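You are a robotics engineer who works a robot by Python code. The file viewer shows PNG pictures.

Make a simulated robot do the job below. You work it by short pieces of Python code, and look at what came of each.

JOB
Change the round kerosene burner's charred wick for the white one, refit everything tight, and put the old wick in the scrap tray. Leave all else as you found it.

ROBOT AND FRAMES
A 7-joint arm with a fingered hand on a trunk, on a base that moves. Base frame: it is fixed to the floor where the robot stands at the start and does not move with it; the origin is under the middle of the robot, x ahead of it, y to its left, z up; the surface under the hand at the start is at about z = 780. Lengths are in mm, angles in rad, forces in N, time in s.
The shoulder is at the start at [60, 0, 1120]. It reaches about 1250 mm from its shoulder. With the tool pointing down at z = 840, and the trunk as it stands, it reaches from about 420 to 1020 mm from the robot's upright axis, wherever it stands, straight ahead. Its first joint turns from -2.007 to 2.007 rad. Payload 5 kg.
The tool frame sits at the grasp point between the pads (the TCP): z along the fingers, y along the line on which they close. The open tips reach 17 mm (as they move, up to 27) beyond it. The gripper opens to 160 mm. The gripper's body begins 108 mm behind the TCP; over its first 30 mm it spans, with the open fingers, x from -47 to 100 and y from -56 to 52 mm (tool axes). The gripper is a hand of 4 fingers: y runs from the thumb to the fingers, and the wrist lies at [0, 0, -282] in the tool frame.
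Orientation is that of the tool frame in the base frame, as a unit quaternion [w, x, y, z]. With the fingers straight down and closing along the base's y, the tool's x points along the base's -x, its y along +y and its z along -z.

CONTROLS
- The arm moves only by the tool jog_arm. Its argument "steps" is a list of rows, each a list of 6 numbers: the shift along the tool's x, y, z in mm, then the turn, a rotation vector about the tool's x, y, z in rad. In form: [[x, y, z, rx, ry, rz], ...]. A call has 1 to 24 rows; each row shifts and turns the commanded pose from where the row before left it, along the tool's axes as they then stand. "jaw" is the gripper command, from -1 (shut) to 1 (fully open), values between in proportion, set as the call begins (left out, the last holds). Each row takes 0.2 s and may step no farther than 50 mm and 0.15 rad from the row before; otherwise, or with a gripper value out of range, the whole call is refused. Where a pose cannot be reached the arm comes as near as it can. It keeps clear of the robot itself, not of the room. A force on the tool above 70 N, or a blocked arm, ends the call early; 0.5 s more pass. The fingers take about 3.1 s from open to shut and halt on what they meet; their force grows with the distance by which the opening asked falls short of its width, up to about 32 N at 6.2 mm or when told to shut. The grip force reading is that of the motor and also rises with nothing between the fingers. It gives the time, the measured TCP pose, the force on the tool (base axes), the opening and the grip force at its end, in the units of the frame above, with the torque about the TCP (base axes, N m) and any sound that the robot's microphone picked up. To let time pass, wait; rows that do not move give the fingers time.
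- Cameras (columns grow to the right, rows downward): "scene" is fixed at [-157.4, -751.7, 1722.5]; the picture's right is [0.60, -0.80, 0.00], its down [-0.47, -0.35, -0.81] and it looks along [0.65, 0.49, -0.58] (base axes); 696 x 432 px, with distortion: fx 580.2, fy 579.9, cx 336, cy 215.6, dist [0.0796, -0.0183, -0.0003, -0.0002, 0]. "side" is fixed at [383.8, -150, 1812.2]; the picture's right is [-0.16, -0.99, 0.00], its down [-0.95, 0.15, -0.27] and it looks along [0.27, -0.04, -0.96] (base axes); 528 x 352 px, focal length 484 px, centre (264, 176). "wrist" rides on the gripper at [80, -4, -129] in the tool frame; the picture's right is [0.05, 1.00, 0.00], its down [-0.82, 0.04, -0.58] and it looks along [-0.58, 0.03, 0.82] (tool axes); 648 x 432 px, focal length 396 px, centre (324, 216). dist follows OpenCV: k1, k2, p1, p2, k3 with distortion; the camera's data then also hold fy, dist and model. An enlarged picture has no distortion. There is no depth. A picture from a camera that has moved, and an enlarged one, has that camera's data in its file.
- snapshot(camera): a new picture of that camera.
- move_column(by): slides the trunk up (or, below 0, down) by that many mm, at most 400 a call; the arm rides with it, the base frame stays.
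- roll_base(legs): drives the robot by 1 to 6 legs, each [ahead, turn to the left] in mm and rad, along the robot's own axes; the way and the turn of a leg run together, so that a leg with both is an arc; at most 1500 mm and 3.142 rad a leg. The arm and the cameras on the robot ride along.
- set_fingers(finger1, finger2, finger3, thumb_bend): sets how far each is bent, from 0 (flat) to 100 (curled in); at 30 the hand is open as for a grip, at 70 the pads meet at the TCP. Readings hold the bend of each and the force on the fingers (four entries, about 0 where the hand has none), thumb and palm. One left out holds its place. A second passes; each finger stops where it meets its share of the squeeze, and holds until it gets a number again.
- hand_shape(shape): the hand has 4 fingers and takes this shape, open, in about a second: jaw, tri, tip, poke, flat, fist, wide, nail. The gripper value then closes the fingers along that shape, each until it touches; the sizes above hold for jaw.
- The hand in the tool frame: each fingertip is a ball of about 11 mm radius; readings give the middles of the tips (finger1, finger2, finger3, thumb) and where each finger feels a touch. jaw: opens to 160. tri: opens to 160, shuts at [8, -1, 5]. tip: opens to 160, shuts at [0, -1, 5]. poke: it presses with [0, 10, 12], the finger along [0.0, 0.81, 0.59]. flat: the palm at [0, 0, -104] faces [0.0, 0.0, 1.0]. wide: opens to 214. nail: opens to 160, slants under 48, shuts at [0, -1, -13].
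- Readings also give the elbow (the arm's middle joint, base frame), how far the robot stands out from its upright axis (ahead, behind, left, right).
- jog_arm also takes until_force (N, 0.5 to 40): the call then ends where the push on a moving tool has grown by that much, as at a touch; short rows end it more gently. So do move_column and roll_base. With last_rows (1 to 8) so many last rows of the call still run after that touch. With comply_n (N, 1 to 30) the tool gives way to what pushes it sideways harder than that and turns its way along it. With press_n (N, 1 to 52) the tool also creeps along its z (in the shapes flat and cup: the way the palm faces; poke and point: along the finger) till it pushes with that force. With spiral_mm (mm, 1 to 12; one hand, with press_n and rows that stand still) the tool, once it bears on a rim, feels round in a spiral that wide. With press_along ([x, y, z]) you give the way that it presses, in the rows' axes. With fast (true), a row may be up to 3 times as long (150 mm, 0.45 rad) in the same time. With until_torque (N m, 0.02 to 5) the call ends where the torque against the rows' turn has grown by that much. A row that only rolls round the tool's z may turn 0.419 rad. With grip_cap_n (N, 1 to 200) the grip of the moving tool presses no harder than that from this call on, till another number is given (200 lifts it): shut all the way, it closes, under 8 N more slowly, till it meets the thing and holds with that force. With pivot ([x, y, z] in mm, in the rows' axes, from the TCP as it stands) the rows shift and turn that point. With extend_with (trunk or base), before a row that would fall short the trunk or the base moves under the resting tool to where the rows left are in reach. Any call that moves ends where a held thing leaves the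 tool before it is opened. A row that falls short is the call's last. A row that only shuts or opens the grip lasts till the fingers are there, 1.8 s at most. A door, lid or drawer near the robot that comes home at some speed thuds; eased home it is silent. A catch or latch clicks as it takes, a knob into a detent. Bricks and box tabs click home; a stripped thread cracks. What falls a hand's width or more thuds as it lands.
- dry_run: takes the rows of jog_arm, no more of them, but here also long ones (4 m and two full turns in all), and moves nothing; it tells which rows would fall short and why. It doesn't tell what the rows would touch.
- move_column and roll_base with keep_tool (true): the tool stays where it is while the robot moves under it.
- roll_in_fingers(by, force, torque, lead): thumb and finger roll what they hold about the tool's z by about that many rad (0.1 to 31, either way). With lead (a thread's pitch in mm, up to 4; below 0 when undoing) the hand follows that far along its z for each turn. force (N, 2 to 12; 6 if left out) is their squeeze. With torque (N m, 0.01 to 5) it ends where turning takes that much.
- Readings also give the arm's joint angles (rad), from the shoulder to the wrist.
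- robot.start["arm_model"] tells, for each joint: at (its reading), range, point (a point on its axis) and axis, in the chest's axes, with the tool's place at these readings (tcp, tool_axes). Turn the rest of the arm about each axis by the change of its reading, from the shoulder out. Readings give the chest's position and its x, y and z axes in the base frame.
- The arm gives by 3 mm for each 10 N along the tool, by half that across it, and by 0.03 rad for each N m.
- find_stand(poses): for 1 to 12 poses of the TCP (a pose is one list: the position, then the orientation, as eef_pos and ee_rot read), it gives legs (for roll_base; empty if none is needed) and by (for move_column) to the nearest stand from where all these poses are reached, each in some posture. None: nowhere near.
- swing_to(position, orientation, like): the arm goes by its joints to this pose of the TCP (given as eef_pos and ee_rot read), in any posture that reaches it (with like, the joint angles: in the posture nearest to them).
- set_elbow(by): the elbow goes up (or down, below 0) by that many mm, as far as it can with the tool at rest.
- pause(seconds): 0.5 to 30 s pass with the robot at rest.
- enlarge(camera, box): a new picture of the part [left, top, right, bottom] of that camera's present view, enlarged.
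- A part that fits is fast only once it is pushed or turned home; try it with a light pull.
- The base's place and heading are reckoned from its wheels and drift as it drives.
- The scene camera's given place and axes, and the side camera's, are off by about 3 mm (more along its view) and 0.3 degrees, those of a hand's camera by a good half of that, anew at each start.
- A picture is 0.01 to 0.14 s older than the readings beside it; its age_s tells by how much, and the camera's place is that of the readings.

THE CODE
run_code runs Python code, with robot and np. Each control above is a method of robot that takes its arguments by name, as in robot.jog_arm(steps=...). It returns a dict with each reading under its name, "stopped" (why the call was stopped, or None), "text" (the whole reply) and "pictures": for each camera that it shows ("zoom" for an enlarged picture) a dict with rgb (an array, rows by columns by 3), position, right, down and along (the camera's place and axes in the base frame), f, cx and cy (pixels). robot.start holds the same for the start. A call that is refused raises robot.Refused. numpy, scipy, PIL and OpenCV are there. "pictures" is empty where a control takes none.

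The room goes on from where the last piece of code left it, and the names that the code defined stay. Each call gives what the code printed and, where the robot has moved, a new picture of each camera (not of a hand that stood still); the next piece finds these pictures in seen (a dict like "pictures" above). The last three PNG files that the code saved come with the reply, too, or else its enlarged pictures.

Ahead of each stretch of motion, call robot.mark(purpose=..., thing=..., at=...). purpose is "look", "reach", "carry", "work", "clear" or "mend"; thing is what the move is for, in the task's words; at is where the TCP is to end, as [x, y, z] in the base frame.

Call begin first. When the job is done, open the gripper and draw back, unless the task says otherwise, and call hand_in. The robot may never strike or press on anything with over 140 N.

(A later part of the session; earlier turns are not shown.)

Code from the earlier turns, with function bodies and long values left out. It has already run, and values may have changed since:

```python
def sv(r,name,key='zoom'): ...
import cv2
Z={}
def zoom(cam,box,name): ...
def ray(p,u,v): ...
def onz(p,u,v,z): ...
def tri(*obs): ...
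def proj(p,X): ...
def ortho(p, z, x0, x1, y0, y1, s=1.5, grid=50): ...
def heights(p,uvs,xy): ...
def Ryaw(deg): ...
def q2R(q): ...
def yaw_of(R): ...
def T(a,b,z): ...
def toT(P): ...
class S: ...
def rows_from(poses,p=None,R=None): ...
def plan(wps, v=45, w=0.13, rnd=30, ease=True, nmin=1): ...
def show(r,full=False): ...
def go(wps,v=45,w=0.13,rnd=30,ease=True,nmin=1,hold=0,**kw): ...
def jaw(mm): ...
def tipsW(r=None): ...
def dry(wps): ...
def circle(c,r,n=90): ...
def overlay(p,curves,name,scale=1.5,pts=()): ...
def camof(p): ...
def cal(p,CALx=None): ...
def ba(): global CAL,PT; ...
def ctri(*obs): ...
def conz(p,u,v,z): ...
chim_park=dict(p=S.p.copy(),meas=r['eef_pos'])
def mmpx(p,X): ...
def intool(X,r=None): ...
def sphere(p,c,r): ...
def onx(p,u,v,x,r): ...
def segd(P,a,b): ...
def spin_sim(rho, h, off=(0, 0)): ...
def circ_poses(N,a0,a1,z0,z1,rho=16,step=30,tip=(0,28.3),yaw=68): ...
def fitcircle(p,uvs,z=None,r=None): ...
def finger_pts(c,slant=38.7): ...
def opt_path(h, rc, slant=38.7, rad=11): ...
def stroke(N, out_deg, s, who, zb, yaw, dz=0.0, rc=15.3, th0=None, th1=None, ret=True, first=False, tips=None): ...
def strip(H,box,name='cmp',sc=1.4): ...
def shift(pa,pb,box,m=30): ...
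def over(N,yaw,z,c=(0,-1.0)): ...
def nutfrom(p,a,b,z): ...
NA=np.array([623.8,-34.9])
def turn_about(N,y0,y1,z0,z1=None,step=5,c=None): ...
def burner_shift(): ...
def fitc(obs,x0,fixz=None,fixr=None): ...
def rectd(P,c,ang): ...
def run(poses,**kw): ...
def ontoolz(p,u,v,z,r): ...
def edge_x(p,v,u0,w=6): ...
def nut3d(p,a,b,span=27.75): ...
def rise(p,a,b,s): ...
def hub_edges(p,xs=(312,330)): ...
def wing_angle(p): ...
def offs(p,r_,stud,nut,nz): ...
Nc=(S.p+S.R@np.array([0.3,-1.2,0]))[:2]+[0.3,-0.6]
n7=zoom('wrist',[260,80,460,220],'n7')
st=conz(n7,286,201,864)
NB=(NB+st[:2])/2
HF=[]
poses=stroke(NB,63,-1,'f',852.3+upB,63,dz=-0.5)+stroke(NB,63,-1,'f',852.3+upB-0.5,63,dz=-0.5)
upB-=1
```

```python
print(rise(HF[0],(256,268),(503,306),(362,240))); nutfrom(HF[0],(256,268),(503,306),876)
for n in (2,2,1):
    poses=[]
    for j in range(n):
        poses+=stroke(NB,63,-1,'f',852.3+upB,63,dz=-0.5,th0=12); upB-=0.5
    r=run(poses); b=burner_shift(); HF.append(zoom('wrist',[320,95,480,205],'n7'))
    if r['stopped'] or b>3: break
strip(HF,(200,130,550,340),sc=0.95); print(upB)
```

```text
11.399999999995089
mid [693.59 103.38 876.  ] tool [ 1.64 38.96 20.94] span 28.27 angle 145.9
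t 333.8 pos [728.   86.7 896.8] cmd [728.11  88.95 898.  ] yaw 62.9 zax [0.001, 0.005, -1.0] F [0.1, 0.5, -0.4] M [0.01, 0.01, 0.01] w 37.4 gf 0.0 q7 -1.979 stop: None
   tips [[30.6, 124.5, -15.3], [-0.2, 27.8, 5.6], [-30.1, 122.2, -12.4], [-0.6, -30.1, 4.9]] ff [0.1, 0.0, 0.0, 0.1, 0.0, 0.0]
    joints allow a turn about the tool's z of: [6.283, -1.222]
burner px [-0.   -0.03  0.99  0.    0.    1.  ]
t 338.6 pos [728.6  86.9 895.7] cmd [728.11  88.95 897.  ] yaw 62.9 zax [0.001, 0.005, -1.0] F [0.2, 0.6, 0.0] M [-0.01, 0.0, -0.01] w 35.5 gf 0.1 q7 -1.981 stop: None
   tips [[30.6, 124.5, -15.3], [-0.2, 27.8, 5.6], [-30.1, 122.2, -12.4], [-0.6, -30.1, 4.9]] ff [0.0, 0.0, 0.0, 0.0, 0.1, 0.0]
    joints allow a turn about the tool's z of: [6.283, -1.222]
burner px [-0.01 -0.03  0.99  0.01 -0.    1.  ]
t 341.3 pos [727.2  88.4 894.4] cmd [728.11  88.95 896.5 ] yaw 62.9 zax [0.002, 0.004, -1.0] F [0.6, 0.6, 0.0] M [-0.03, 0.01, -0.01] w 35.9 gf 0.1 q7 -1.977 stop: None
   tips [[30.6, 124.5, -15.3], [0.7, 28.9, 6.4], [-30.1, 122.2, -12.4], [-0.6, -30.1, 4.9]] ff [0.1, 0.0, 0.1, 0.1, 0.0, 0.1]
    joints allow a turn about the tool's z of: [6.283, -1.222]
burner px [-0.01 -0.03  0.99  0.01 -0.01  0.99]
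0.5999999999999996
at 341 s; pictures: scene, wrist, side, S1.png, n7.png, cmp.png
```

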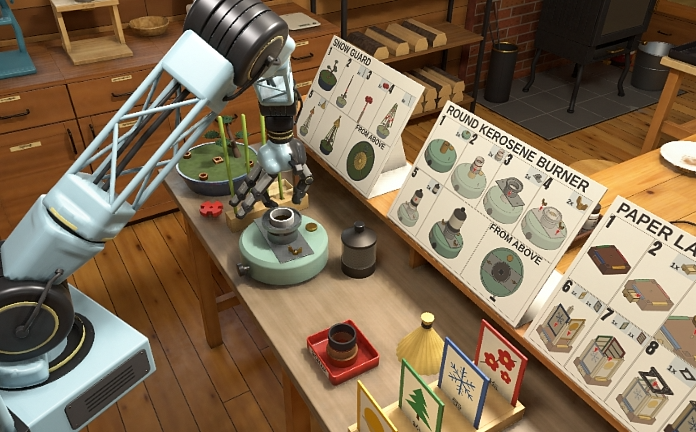

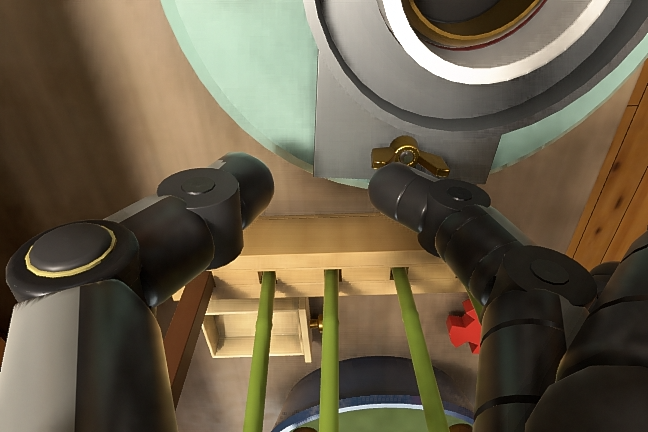

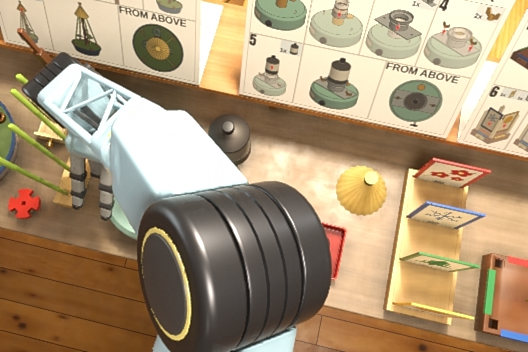

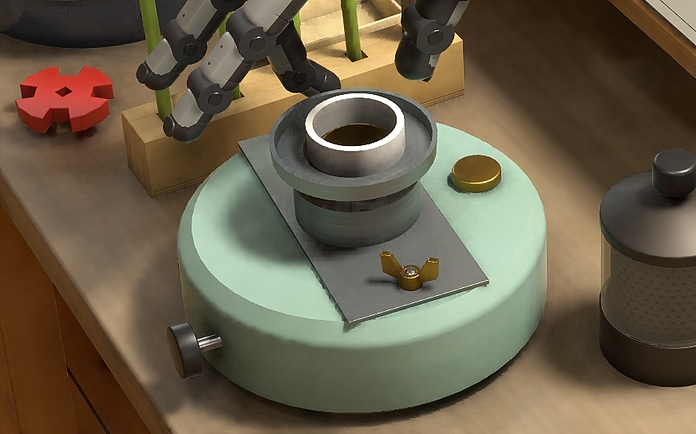

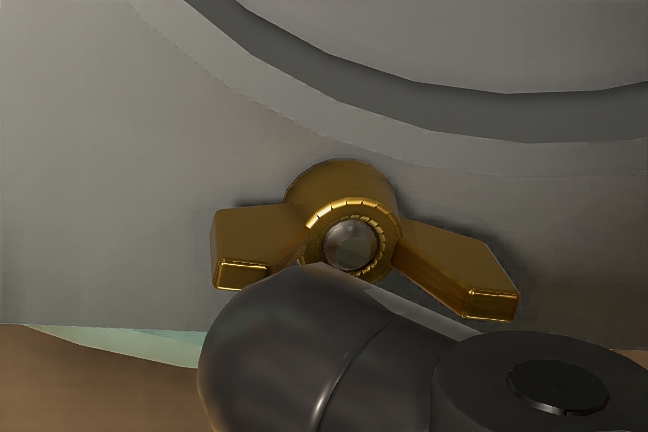

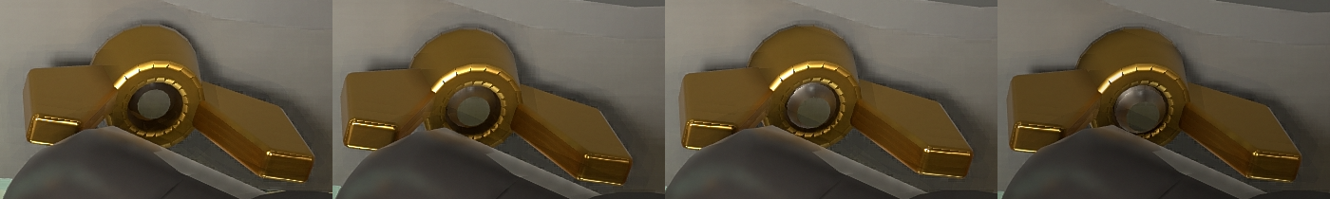

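```python
print(S.p, S.R)
p=zoom('wrist',[200,100,440,300],'w1.png')
p=zoom('side',[200,120,360,240],'s1.png')
```

```text
[728.11  88.95 896.5 ] [[-0.45 -0.89  0.  ]
 [-0.89  0.45  0.  ]
 [ 0.    0.   -1.  ]]
at 341 s; pictures: w1.png.png, s1.png.png
```

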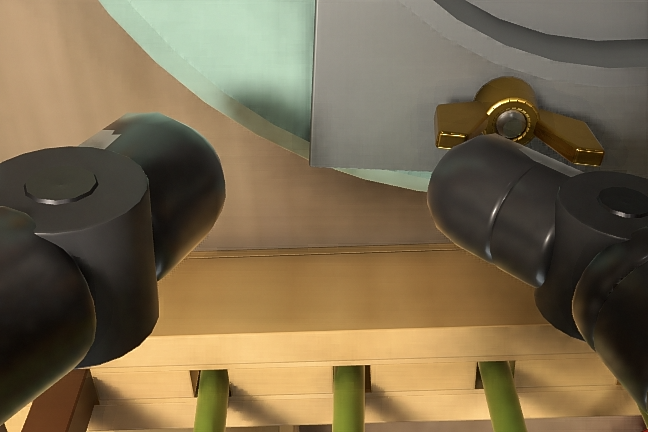

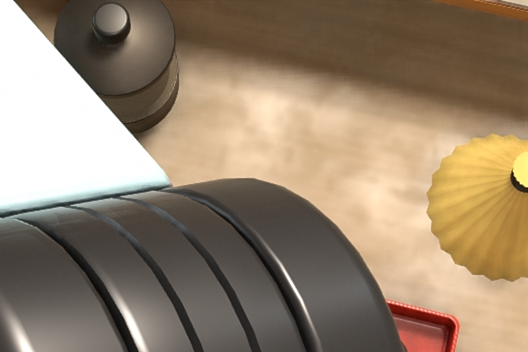

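```python
for l in S.log[-6:]:
    print(l['time'],l['eef_pos'],l['wrist_force'],l['finger forces'],l['stopped'])
print(NB,NA)
ps=stroke(NB,63,-1,'f',852.9,63,dz=-0.5,th0=8,th1=200)
for p,R in ps: print(np.round(p,1))
print(S.last['fingertips'])
```

```text
322.4 [693.6, 104.7, 873.3] [-0.1, 0.1, 0.1] [0.1, 0.1, 0.1, 0.1, 0.0, 0.0] None
324.1 [705.6, 103.4, 900.7] [0.6, 0.3, -1.1] [0.1, 0.1, 0.1, 0.1, 0.1, 0.0] None
328.9 [729.0, 87.0, 896.9] [0.2, -0.3, 0.6] [0.0, 0.0, 0.0, 0.0, 0.0, 0.0] None
333.8 [728.0, 86.7, 896.8] [0.1, 0.5, -0.4] [0.1, 0.0, 0.0, 0.1, 0.0, 0.0] None
338.6 [728.6, 86.9, 895.7] [0.2, 0.6, 0.0] [0.0, 0.0, 0.0, 0.0, 0.1, 0.0] None
341.3 [727.2, 88.4, 894.4] [0.6, 0.6, 0.0] [0.1, 0.0, 0.1, 0.1, 0.0, 0.1] None
[694.49 103.87] [623.8 -34.9]
[701.6  84.7 896.3]
[701.6  84.7 885.3]
[700.8  87.8 879.3]
[702.   99.  879.2]
[709.1 107.9 879.1]
[719.9 111.4 879. ]
[730.9 108.6 879. ]
[738.6 100.2 878.9]
[740.5  89.  878.8]
[740.4  88.4 890.8]
[729.4  88.  896.8]
[[30.6, 124.5, -15.3], [0.7, 28.9, 6.4], [-30.1, 122.2, -12.4], [-0.6, -30.1, 4.9]]
at 341 s; pictures: none, as the robot has not moved
```

```python
print(nut3d(Z['w1.png'],(453,137),(588,156)))
robot.mark(purpose='work',thing='far wing nut: run it down to the plate',at=[740.4,88.4,890.8])
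ps=stroke(NB,63,-1,'f',852.9,63,dz=-0.5,th0=8,th1=200,ret=False)
r=run(ps,until_force=4.5)
p=zoom('wrist',[200,100,440,300],'w1')
```

```text
(array([694.67, 104.35, 872.14]), np.float64(146.6196836805654))
t 346.2 pos [741.6  89.2 878. ] cmd [740.5   89.05 878.8 ] yaw 62.8 zax [-0.0, 0.004, -1.0] F [0.9, 1.9, -0.4] M [0.01, 0.0, -0.13] w 36.4 gf 0.0 q7 -1.979 stop: None
   tips [[30.6, 124.5, -15.3], [-0.6, 27.0, 5.2], [-30.1, 122.2, -12.4], [-0.6, -30.1, 4.9]] ff [0.1, 2.5, 0.1, 0.0, 0.0, 0.0]
    touch: [-, [8.6, 30.9, 3.2], -, -] | joints allow a turn about the tool's z of: [6.283, -1.222]
at 346 s; pictures: scene, wrist, side, w1.png
```

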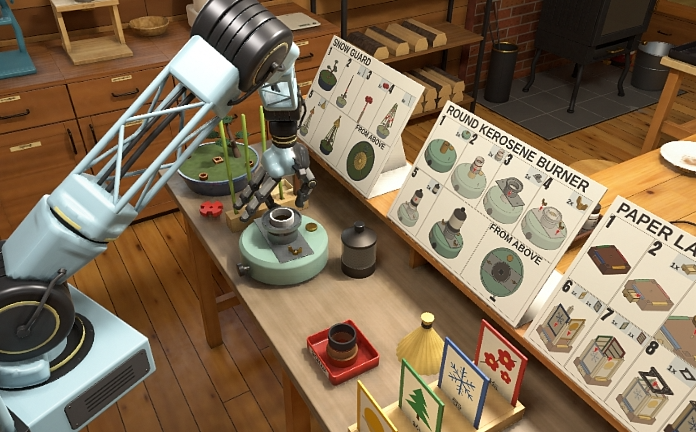

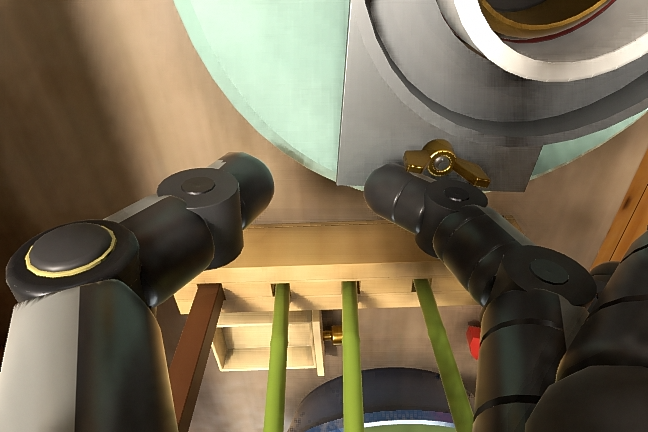

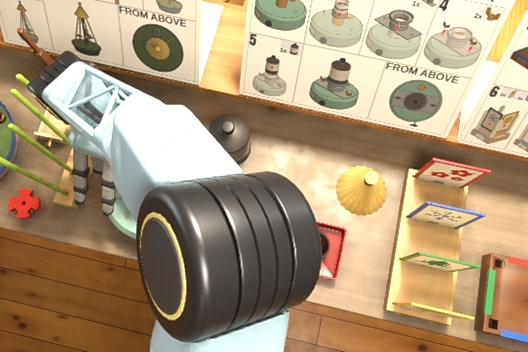

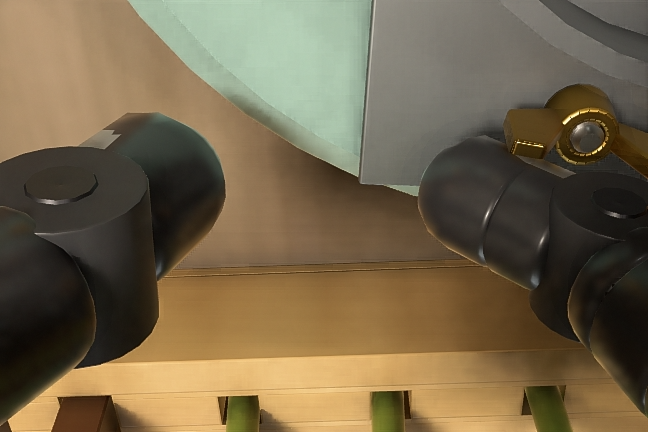

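```python
p=zoom('wrist',[370,120,520,220],'w2')
```

```text
at 346 s; pictures: w2.png
```

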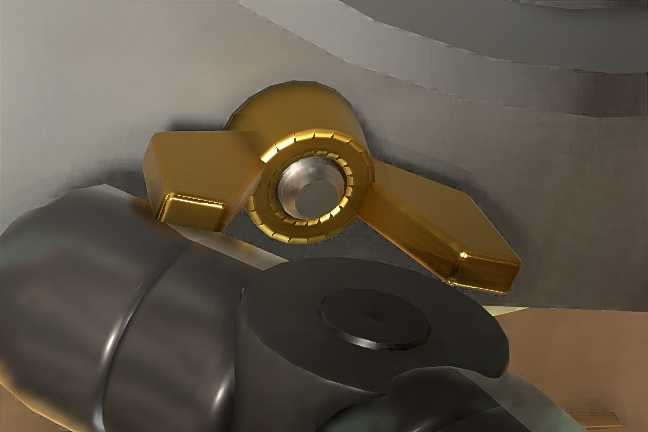

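```python
print(nut3d(Z['w2'],(192,211),(484,276)))
print(nutfrom(Z['w2'],(192,211),(484,276),872.5))
for l in S.log[-32:]:
    print(l['time'],l['eef_pos'],'yaw %.1f'%yaw_of(q2R(l['ee_rot'])),l['wrist_force'],l['moment'],l['grip_width'],l['finger forces'][:4],l['stopped'])
```

```text
(array([693.31, 102.9 , 874.48]), np.float64(141.5927275180779))
mid [693.13 104.24 872.5 ] tool [ 8.83 49.97  5.59] span 28.17 angle 141.6
(array([693.13, 104.24, 872.5 ]), np.float64(141.59272751807802))
256.7 [609.7, -17.7, 901.4] yaw 63.1 [0.6, 0.3, 0.5] [-0.01, 0.0, 0.01] 42.7 [0.0, 0.0, 0.1, 0.1] None
261.5 [584.2, -16.5, 901.1] yaw 63.2 [-0.6, -0.8, -0.5] [0.05, -0.03, 0.02] 42.4 [0.0, 0.1, 0.1, 0.1] None
266.4 [585.0, -15.1, 900.2] yaw 63.2 [0.2, -0.9, -0.6] [-0.01, 0.0, 0.03] 43.0 [0.0, 0.0, 0.0, 0.0] None
271.3 [586.3, -16.5, 900.4] yaw 63.2 [0.2, 0.0, 1.8] [0.0, 0.01, 0.0] 42.4 [0.1, 0.0, 0.1, 0.0] None
273.8 [586.1, -16.6, 898.9] yaw 63.2 [0.6, -0.5, -0.5] [0.01, 0.03, -0.01] 42.4 [0.0, 0.0, 0.0, 0.0] None
279.3 [574.5, -23.1, 876.1] yaw 62.9 [-0.3, 0.8, -0.1] [-0.05, 0.02, 0.0] 42.4 [0.0, 0.1, 0.0, 0.0] stopped in row 10: the force on the tool changed by as much as was asked; the commanded pose now lies on the row's line, as far along as the tool got
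280.6 [615.3, -12.2, 881.8] yaw 62.9 [-0.6, 0.0, 0.0] [0.02, -0.05, -0.01] 42.6 [0.1, 0.0, 0.0, 0.0] None
282.9 [604.6, -44.5, 877.1] yaw 62.7 [-0.9, -4.3, -0.4] [0.0, 0.02, -0.14] 42.0 [0.0, 0.0, 0.0, 0.0] stopped in row 5: the force on the tool changed by as much as was asked; the commanded pose now lies on the row's line, as far along as the tool got
284.7 [623.3, -34.3, 893.1] yaw 49.9 [-0.7, 0.0, 0.0] [0.0, 0.02, 0.02] 45.1 [0.0, 0.1, 0.1, 0.0] None
286.3 [622.4, -35.9, 873.5] yaw 50.3 [0.4, 0.5, 0.0] [0.01, 0.02, 0.0] 39.5 [0.0, 0.1, 0.0, 0.0] None
289.1 [622.3, -35.0, 873.2] yaw 50.3 [-0.2, 0.3, -0.6] [0.0, 0.03, -0.02] 28.9 [0.1, 14.3, 0.1, 0.1] None
291.9 [622.3, -35.3, 873.3] yaw 35.2 [1.2, 1.9, -0.6] [0.07, 0.0, 0.14] 28.5 [0.0, 15.1, 0.1, 0.0] None
293.4 [622.6, -35.6, 874.4] yaw 34.9 [0.3, -0.2, -0.2] [0.01, 0.0, 0.02] 46.4 [0.0, 0.0, 0.1, 0.0] None
295.6 [621.6, -34.7, 877.1] yaw 91.0 [-0.1, -0.2, -0.7] [0.01, 0.04, 0.02] 46.4 [0.1, 0.0, 0.0, 0.0] None
297.1 [621.6, -34.7, 877.0] yaw 90.8 [-0.6, -0.8, 0.0] [-0.02, 0.01, 0.07] 15.0 [0.0, 2.0, 0.0, 0.0] None
302.7 [623.0, -36.0, 877.5] yaw 58.2 [0.6, -1.3, -0.4] [-0.02, -0.01, 0.18] 16.6 [0.0, 5.9, 0.1, 0.1] None
303.9 [623.0, -35.8, 877.4] yaw 57.9 [-1.0, 0.4, 0.3] [-0.02, -0.04, 0.0] 44.3 [0.1, 0.0, 0.0, 0.0] None
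306.5 [500.6, -152.9, 810.7] yaw 44.2 [-0.2, -0.1, -0.4] [0.03, -0.01, 0.02] 43.9 [0.0, 0.0, 0.0, 0.0] None
308.1 [499.5, -153.3, 801.6] yaw 44.2 [0.5, -0.1, 0.5] [0.03, -0.02, -0.03] 37.8 [0.1, 0.0, 0.0, 0.1] None
310.2 [499.2, -151.5, 800.0] yaw 44.2 [0.1, -0.8, -0.8] [0.01, 0.02, 0.02] 30.2 [0.1, 7.4, 0.0, 0.1] None
314.0 [694.7, 102.0, 893.7] yaw 83.9 [0.1, 0.6, -0.5] [-0.01, -0.02, -0.02] 30.2 [0.0, 7.4, 0.0, 0.0] None
315.3 [693.0, 105.0, 888.0] yaw 83.9 [-0.5, 0.0, -0.1] [-0.01, 0.03, -0.01] 30.2 [0.1, 7.4, 0.0, 0.0] None
318.2 [691.1, 105.5, 874.9] yaw 83.9 [-1.5, 0.9, 0.7] [0.01, 0.32, 0.05] 28.7 [0.0, 7.8, 0.0, 0.0] stopped in row 11: the force on the tool changed by as much as was asked; the commanded pose now lies on the row's line, as far along as the tool got
318.7 [691.5, 105.4, 875.1] yaw 83.9 [-0.2, 0.7, 1.5] [0.04, 0.06, -0.04] 27.5 [0.1, 7.9, 0.0, 0.1] None
320.9 [694.0, 105.3, 875.2] yaw 48.1 [1.1, 1.6, 3.6] [0.01, 0.03, 0.04] 27.0 [0.1, 7.6, 0.0, 0.1] None
322.4 [693.6, 104.7, 873.3] yaw 48.0 [-0.1, 0.1, 0.1] [0.03, 0.02, -0.03] 43.9 [0.1, 0.1, 0.1, 0.1] None
324.1 [705.6, 103.4, 900.7] yaw 62.9 [0.6, 0.3, -1.1] [-0.03, 0.01, 0.0] 37.0 [0.1, 0.1, 0.1, 0.1] None
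328.9 [729.0, 87.0, 896.9] yaw 62.9 [0.2, -0.3, 0.6] [-0.01, -0.02, 0.0] 36.2 [0.0, 0.0, 0.0, 0.0] None
333.8 [728.0, 86.7, 896.8] yaw 62.9 [0.1, 0.5, -0.4] [0.01, 0.01, 0.01] 37.4 [0.1, 0.0, 0.0, 0.1] None
338.6 [728.6, 86.9, 895.7] yaw 62.9 [0.2, 0.6, 0.0] [-0.01, 0.0, -0.01] 35.5 [0.0, 0.0, 0.0, 0.0] None
341.3 [727.2, 88.4, 894.4] yaw 62.9 [0.6, 0.6, 0.0] [-0.03, 0.01, -0.01] 35.9 [0.1, 0.0, 0.1, 0.1] None
346.2 [741.6, 89.2, 878.0] yaw 62.8 [0.9, 1.9, -0.4] [0.01, 0.0, -0.13] 36.4 [0.1, 2.5, 0.1, 0.0] None
at 346 s; pictures: none, as the robot has not moved
```

```python
NB2=np.array([694.2,104.2])
tgt=over(NB2,90,876.3,c=(0.0,-1.0))
robot.mark(purpose='reach',thing='far wing nut: finger and thumb behind its wings',at=tgt.tolist())
p0=S.p.copy()
r=go([(p0+np.array([1.0,2.5,8]),63),(p0+np.array([-3,3,19]),66),(np.r_[tgt[:2],897],90),(np.r_[tgt[:2],886],90),(tgt,90)],v=14,w=0.11,rnd=6,jaw=jaw(37),until_force=6)
p=zoom('wrist',[200,100,440,260],'w1')
```

```text
t 350.0 pos [692.1 104.  874.5] cmd [693.2 104.2 876.3] yaw 89.8 zax [-0.001, 0.001, -1.0] F [0.4, 0.5, -0.2] M [-0.01, 0.02, 0.02] w 36.8 gf 0.0 q7 -2.306 stop: None
   tips [[30.6, 124.5, -15.3], [-0.1, 29.7, 6.8], [-30.1, 122.2, -12.4], [-0.6, -30.1, 4.9]] ff [0.0, 0.1, 0.0, 0.1, 0.0, 0.1]
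    joints allow a turn about the tool's z of: [6.283, -0.873]
at 350 s; pictures: scene, wrist, side, w1.png
```

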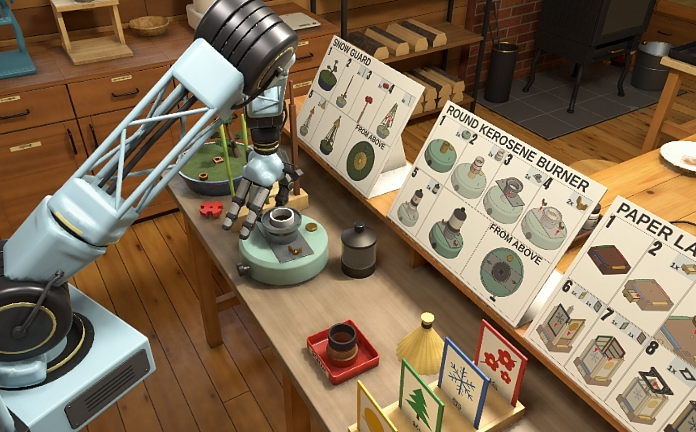

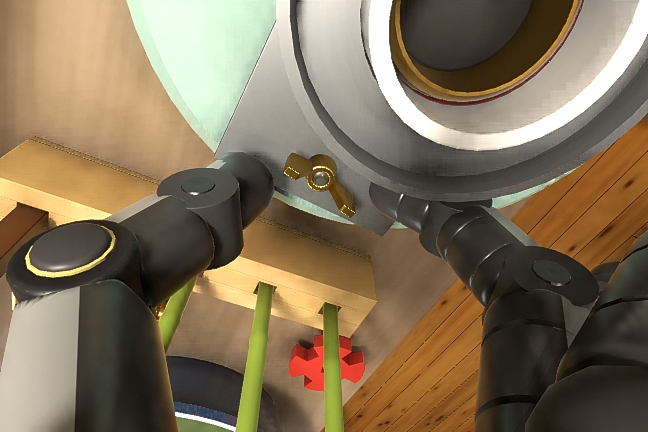

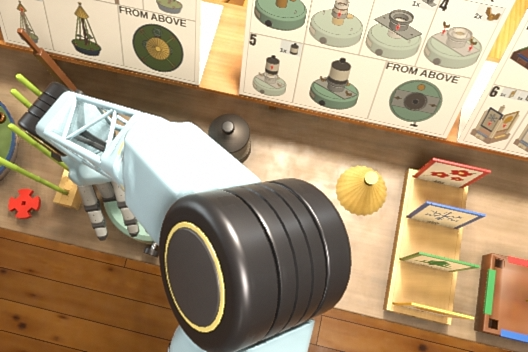

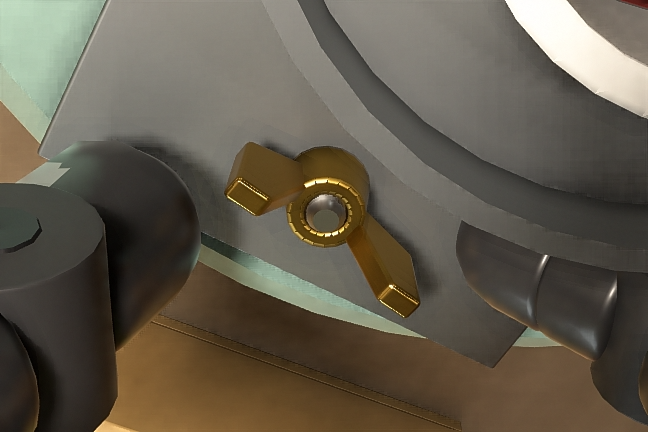

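```python
m,a=nut3d(Z['w1'],(245,194),(397,301)); print(m,a,intool(m))
print(nutfrom(Z['w1'],(245,194),(397,301),872.5))
print(intool(conz(Z['w1'],324,213,864)))
```

```text
[694.37 102.14 874.48] 142.70707338737944 [ 1.85 -2.27  0.01]
mid [694.32 103.38 872.5 ] tool [ 0.62 -2.23  2.  ] span 28.18 angle 142.7
(array([694.32, 103.38, 872.5 ]), np.float64(142.70707338737935))
[ 1.71 -2.25 10.49]
at 350 s; pictures: none, as the robot has not moved
```

```python
robot.mark(purpose='work',thing='far wing nut: turn it tight',at=[694.5,103.5,876.3])
pc=S.p+np.array([1.6,-0.9,0.3])
r=run([(pc,Ryaw(90))]*6,jaw=jaw(17),grip_cap_n=16)
p=zoom('wrist',[240,125,400,235],'w1')
```

```text
t 351.6 pos [695.2 101.5 875.7] cmd [694.8 103.3 876.6] yaw 90.0 zax [-0.003, 0.0, -1.0] F [0.3, 0.3, 0.5] M [0.03, 0.01, 0.04] w 15.8 gf 3.6 q7 -2.313 stop: None
   tips [[29.8, 106.1, -0.9], [-0.1, 10.7, 3.0], [-29.6, 102.9, 1.7], [0.2, -17.1, 2.1]] ff [0.1, 2.8, 0.0, 0.0, 2.0, 0.1]
    mean force: [0.06, -0.31, 0.09] | touch: [-, [-7.9, 8.3, 5.7], -, [6.9, -7.7, 3.4]] | joints allow a turn about the tool's z of: [6.283, -0.873]
at 352 s; pictures: scene, wrist, side, w1.png
```

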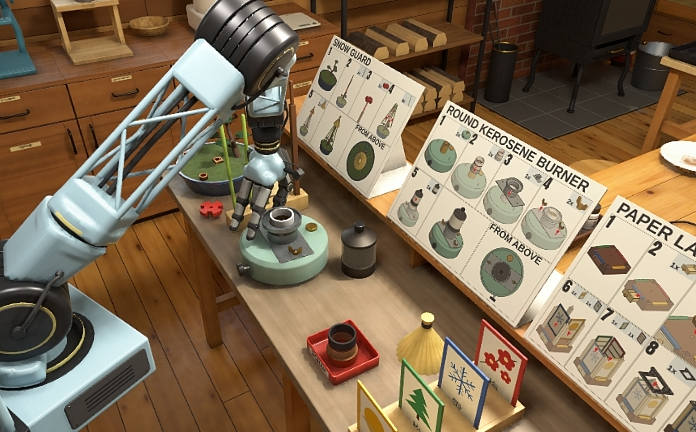

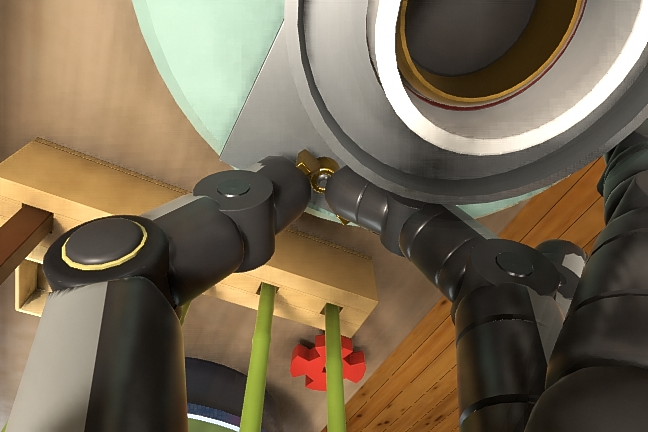

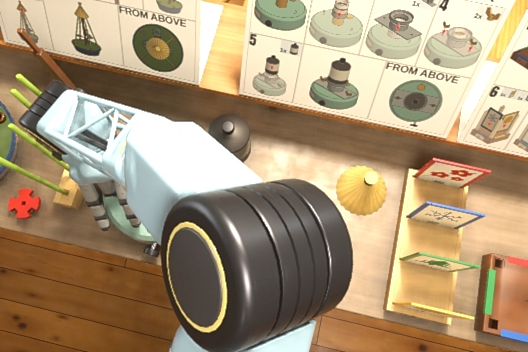

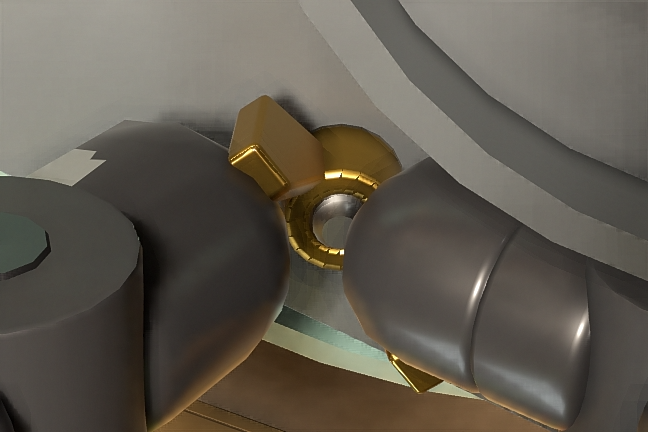

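```python
print(nutfrom(Z['w1'],(258,170),(416,374),872.5))
N=np.array([695.6,103.3])
r=run(turn_about(N,90,57,876.6,step=1.5,c=(0.0,-0.8)),until_torque=0.16)
p=zoom('wrist',[240,125,400,235],'w1')
```

```text
mid [696.15 105.16 872.5 ] tool [-3.66 -0.96  3.2 ] span 28.84 angle 125.8
(array([696.15, 105.16, 872.5 ]), np.float64(125.75937017596057))
t 357.3 pos [695.3 101.6 875.6] cmd [694.93 103.74 876.6 ] yaw 57.5 zax [0.003, 0.006, -1.0] F [-0.6, -0.7, 0.4] M [-0.02, 0.04, 0.14] w 12.7 gf 0.3 q7 -1.833 stop: None
   tips [[30.2, 120.6, -12.0], [0.2, 16.1, 7.3], [-30.6, 120.4, -10.9], [0.4, -20.0, 4.4]] ff [0.0, 5.4, 0.1, 0.0, 4.6, 0.1]
    touch: [-, [-6.9, 12.0, 5.7], -, [8.6, -12.8, 3.5]] | joints allow a turn about the tool's z of: [6.283, -1.396]
at 357 s; pictures: scene, wrist, side, w1.png
```

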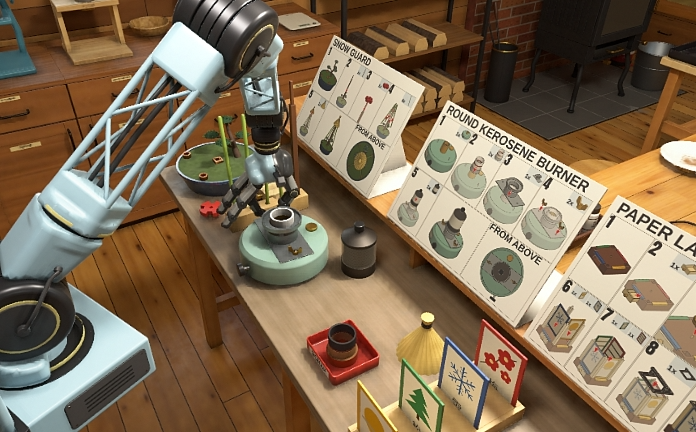

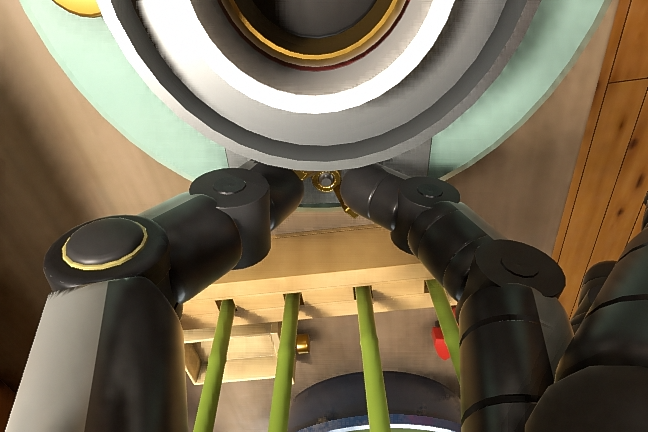

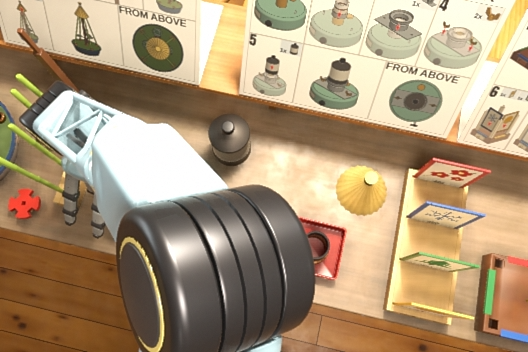

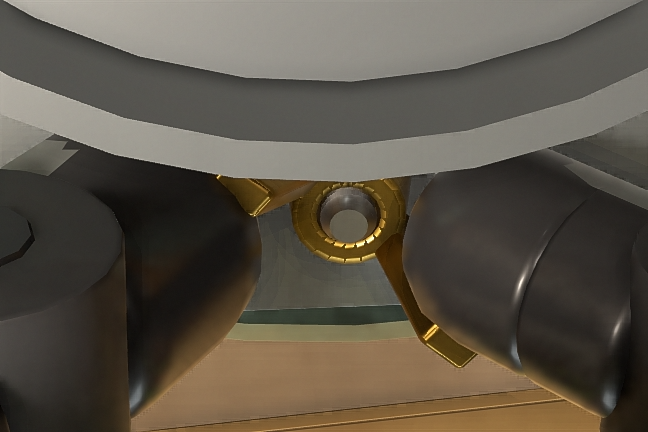

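```python
print(nutfrom(Z['w1'],(243,188),(449,348),872.5))
r=run(turn_about(N,57,49,876.6,step=1.0,c=(0.0,-0.8)),until_torque=0.07)
p=zoom('wrist',[240,125,400,235],'w1')
```

```text
mid [694.88 103.96 872.5 ] tool [-1.74  1.62  3.11] span 28.17 angle 107.5
(array([694.88, 103.96, 872.5 ]), np.float64(107.5471126442593))
t 359.3 pos [695.1 101.5 875.6] cmd [695.   103.82 876.6 ] yaw 49.3 zax [0.0, 0.004, -1.0] F [-0.4, -1.3, 0.9] M [0.01, 0.02, 0.18] w 13.2 gf 0.4 q7 -1.712 stop: None
   tips [[30.2, 120.6, -12.0], [-0.2, 18.4, 7.1], [-30.6, 120.4, -10.9], [0.4, -20.0, 4.4]] ff [0.0, 6.8, 0.0, 0.0, 6.0, 0.0]
    touch: [-, [-6.9, 12.6, 7.2], -, [8.4, -12.6, 4.0]] | joints allow a turn about the tool's z of: [6.109, -1.571]
at 359 s; pictures: scene, wrist, side, w1.png
```

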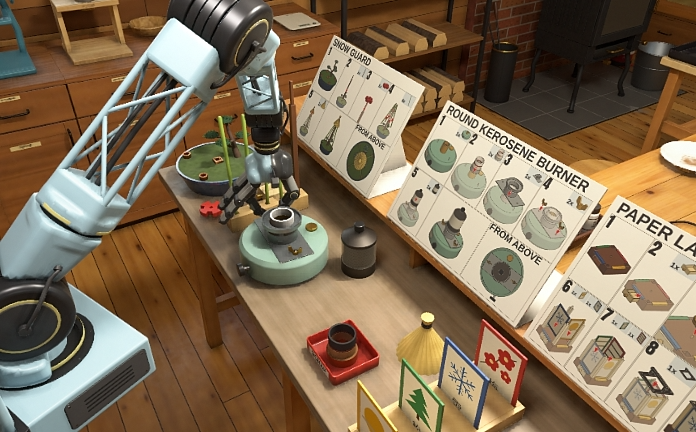

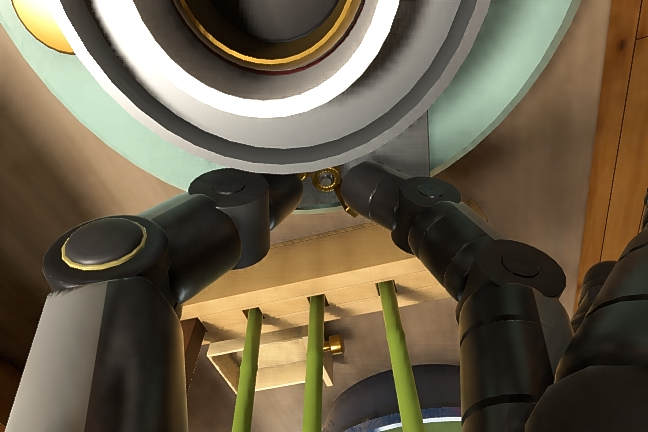

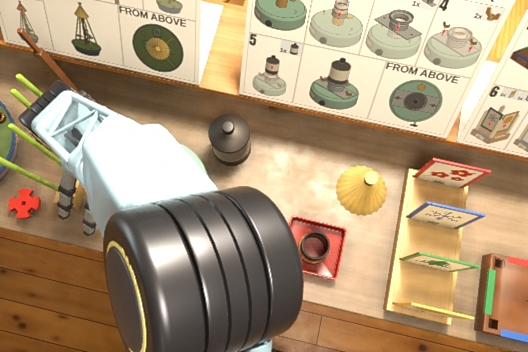

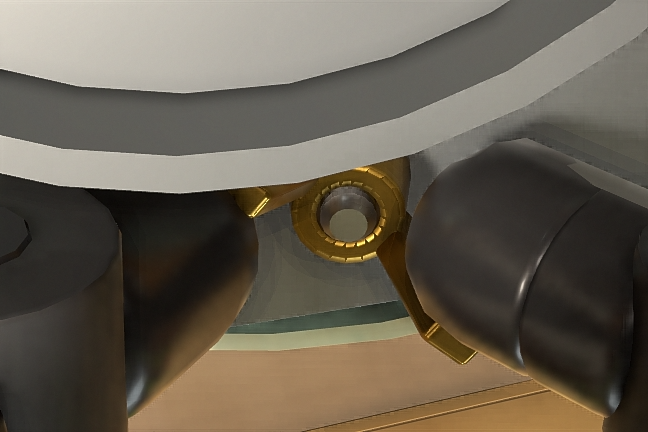

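```python
print(nutfrom(Z['w1'],(243,190),(449,344),872.5))
robot.mark(purpose='clear',thing='far wing nut',at=[695,103.8,900])
p0=S.p.copy()
r=run([(p0,Ryaw(49.5))]*3+[(p0+[0,0,3],Ryaw(50))]+[(p0+[0,0,10],Ryaw(51))],jaw=jaw(50))
print(chim_park)
robot.mark(purpose='reach',thing='chimney knob',at=[741.4,-133.75,907.3])
r=go([(np.array([697,100,968.]),53),(np.array([722,-30,985.]),42),(np.array([741.4,-133.75,975.]),25),(np.array([741.4,-133.75,945.]),25)],v=38,w=0.12,rnd=30,jaw=jaw(52))
p=zoom('wrist',[200,40,440,260],'w1')
```

```text
mid [695.1  102.58 872.5 ] tool [-0.81  0.7   3.1 ] span 27.47 angle 100.5
(array([695.1 , 102.58, 872.5 ]), np.float64(100.5197707229535))
t 360.7 pos [694.2 102.2 886. ] cmd [695.   103.82 886.6 ] yaw 50.8 zax [-0.004, 0.003, -1.0] F [-0.1, -0.7, -0.1] M [-0.03, -0.04, 0.02] w 49.0 gf 0.0 q7 -1.744 stop: None
   tips [[29.4, 124.2, -13.7], [0.1, 35.6, 6.0], [-29.7, 123.7, -13.7], [0.1, -37.1, 3.9]] ff [0.0, 0.0, 0.1, 0.0, 0.1, 0.0]
    joints allow a turn about the tool's z of: [6.109, -1.571]
{'p': array([ 741.38, -133.75,  907.3 ]), 'meas': [741.7, -133.1, 908.6]}
t 363.4 pos [ 740.3 -136.4  943.3] cmd [ 741.4  -133.75  945.  ] yaw 25.1 zax [-0.002, 0.002, -1.0] F [0.2, 0.0, -0.3] M [0.0, 0.02, -0.03] w 52.8 gf 0.1 q7 -1.789 stop: None
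   tips [[29.9, 124.8, -15.3], [-0.5, 37.3, 6.4], [-29.5, 125.2, -15.0], [-0.1, -38.8, 4.1]] ff [0.0, 0.0, 0.0, 0.0, 0.1, 0.1]
    joints allow a turn about the tool's z of: [5.934, -1.571]
at 363 s; pictures: scene, wrist, side, w1.png
```

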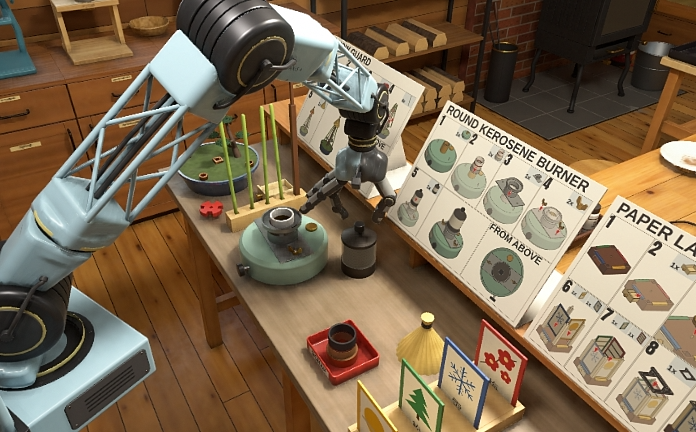

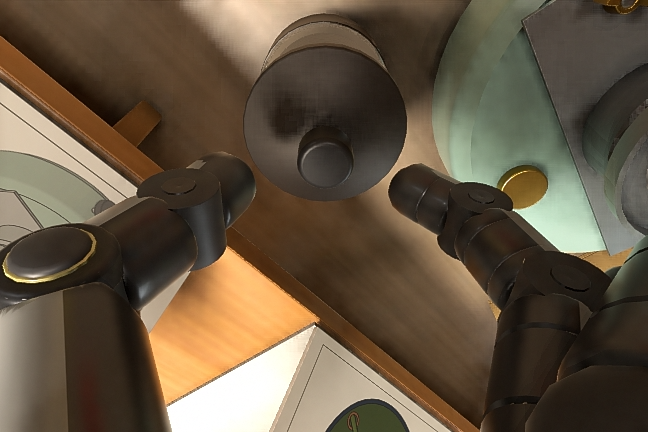

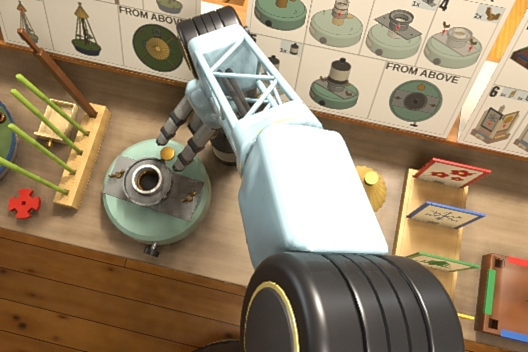

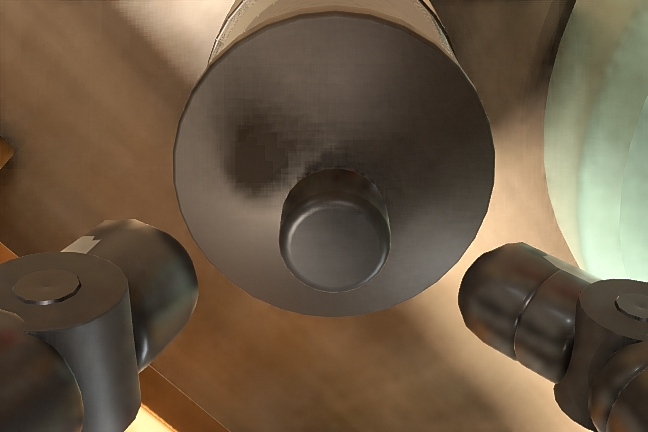

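```python
for z in (910,915,920,925):
    a,b=conz(Z['w1'],279,244,z),conz(Z['w1'],390,244,z); print(z,(a+b)/2,np.linalg.norm(a-b),intool((a+b)/2))
for z in (885,890,895):
    P=np.array([conz(Z['w1'],u,v,z) for u,v in [(174,160),(494,160),(335,12),(335,317),(220,52),(450,55),(222,272),(447,272)]])
    A=np.c_[2*P[:,:2],np.ones(len(P))]; s=np.linalg.lstsq(A,(P[:,:2]**2).sum(1),rcond=None)[0]; print(z,s[:2],np.sqrt(s[2]+s[:2]@s[:2]))
p=zoom('side',[90,135,225,245],'s1')
p=zoom('scene',[225,185,385,295],'s2')
```

```text
910 [ 743.59 -133.38  910.  ] 26.0005462778598 [-4.31  1.26 33.3 ]
915 [ 741.29 -134.64  915.  ] 25.2019064065598 [-1.68  1.11 28.3 ]
920 [ 738.98 -135.9   920.  ] 24.403266535259775 [ 0.95  0.96 23.3 ]
925 [ 736.68 -137.16  925.  ] 23.604626663959685 [ 3.58  0.81 18.31]
885 [ 739.19 -135.59] 41.156966927157825
890 [ 737.31 -136.62] 40.06108530003088
895 [ 735.43 -137.65] 38.96520367288533
at 363 s; pictures: s1.png, s2.png
```

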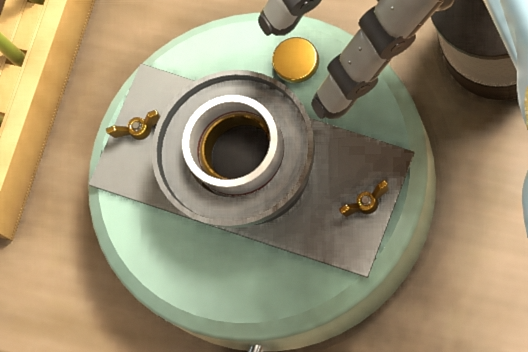

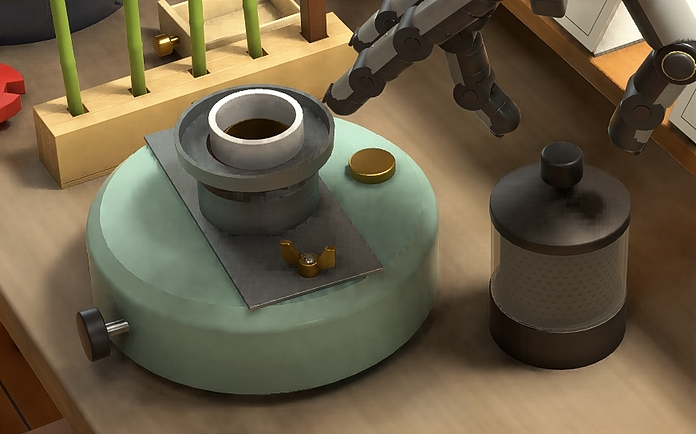

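```python
def edgepts(p,c,r,n=60,rng=4,sign=0):
    img=cv2.GaussianBlur(p['rgb'].astype(np.float32).mean(2),(0,0),1.0)
    return img
obs=[(Z['s1'],[(153,147),(315,148),(235,70),(233,226),(176,93),(291,92),(291,203),(176,203)]),
     (Z['s2'],[(175,127),(334,127),(255,84),(255,176)])]
x=fitc(obs[:1],[658,36,905.5,46],fixz=905.5)
x=fitc(obs,[658,36,905.5,46])
obsw=[(Z['s1'],[(182,141),(278,141),(230,95),(230,187),(196,108),(264,108),(264,174),(196,174)])]
x=fitc(obsw,[658,36,916.5,27],fixz=916.5)
overlay(Z['s1'],[circle([658,36,905.5],46),circle([658.7,35,916.5],27)],'o1')
overlay(Z['s2'],[circle([658,36,905.5],46),circle([658.7,35,916.5],27),circle([741.4,-134,779.3],41),circle([741.4,-134,914],13)],'o2')
```

```text
[656.    34.4  905.5   49.15] res [-0.1  0.1 -0.2 -0.1  1.6 -1.4  1.4 -1.4]
[654.65  33.35 910.26  48.52] res [ 0.4  0.4  0.1  0.4  2.  -1.1  1.8 -0.9 -0.7 -0.2 -1.  -1.1]
[656.88  34.1  916.5   28.83] res [-0.  -0.  -0.2 -0.2  1.  -0.8  1.  -0.8]
at 363 s; pictures: o1.png, o2.png
```

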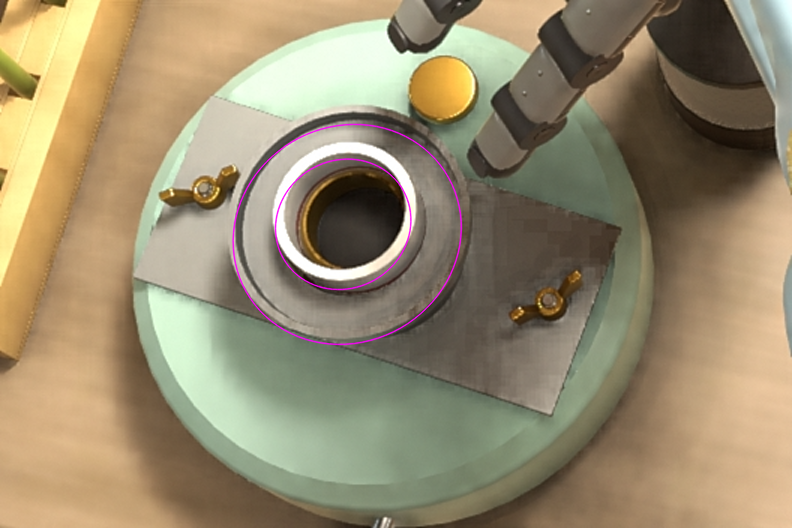

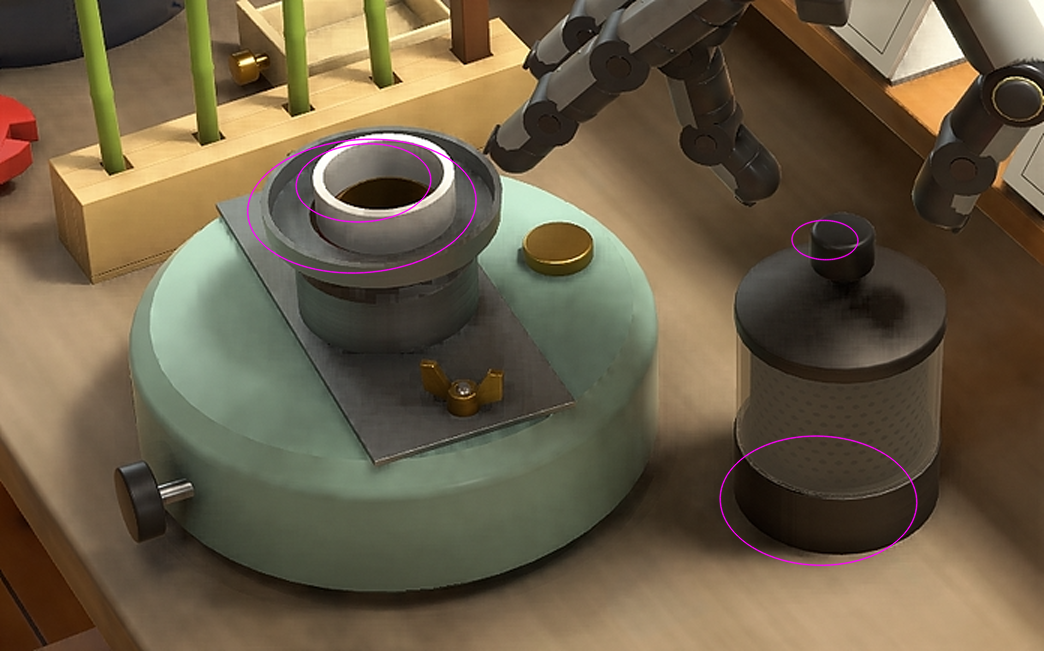

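```python
r=go([(np.array([742.0,-133.3,907.3]),25)],v=12,w=0.1,until_force=5)
p=zoom('wrist',[220,110,430,250],'w1')
```

```text
t 365.4 pos [ 741.9 -134.1  905.7] cmd [ 742.  -133.3  907.3] yaw 25.1 zax [-0.002, -0.0, -1.0] F [0.2, -0.3, 0.0] M [0.0, 0.03, -0.04] w 52.8 gf 0.1 q7 -1.766 stop: None
   tips [[29.9, 124.8, -15.3], [-0.5, 37.3, 6.4], [-29.5, 125.2, -15.0], [-0.1, -38.8, 4.1]] ff [0.0, 0.0, 0.0, 0.0, 0.0, 0.1]
    joints allow a turn about the tool's z of: [5.934, -1.571]
at 365 s; pictures: scene, wrist, side, w1.png
```

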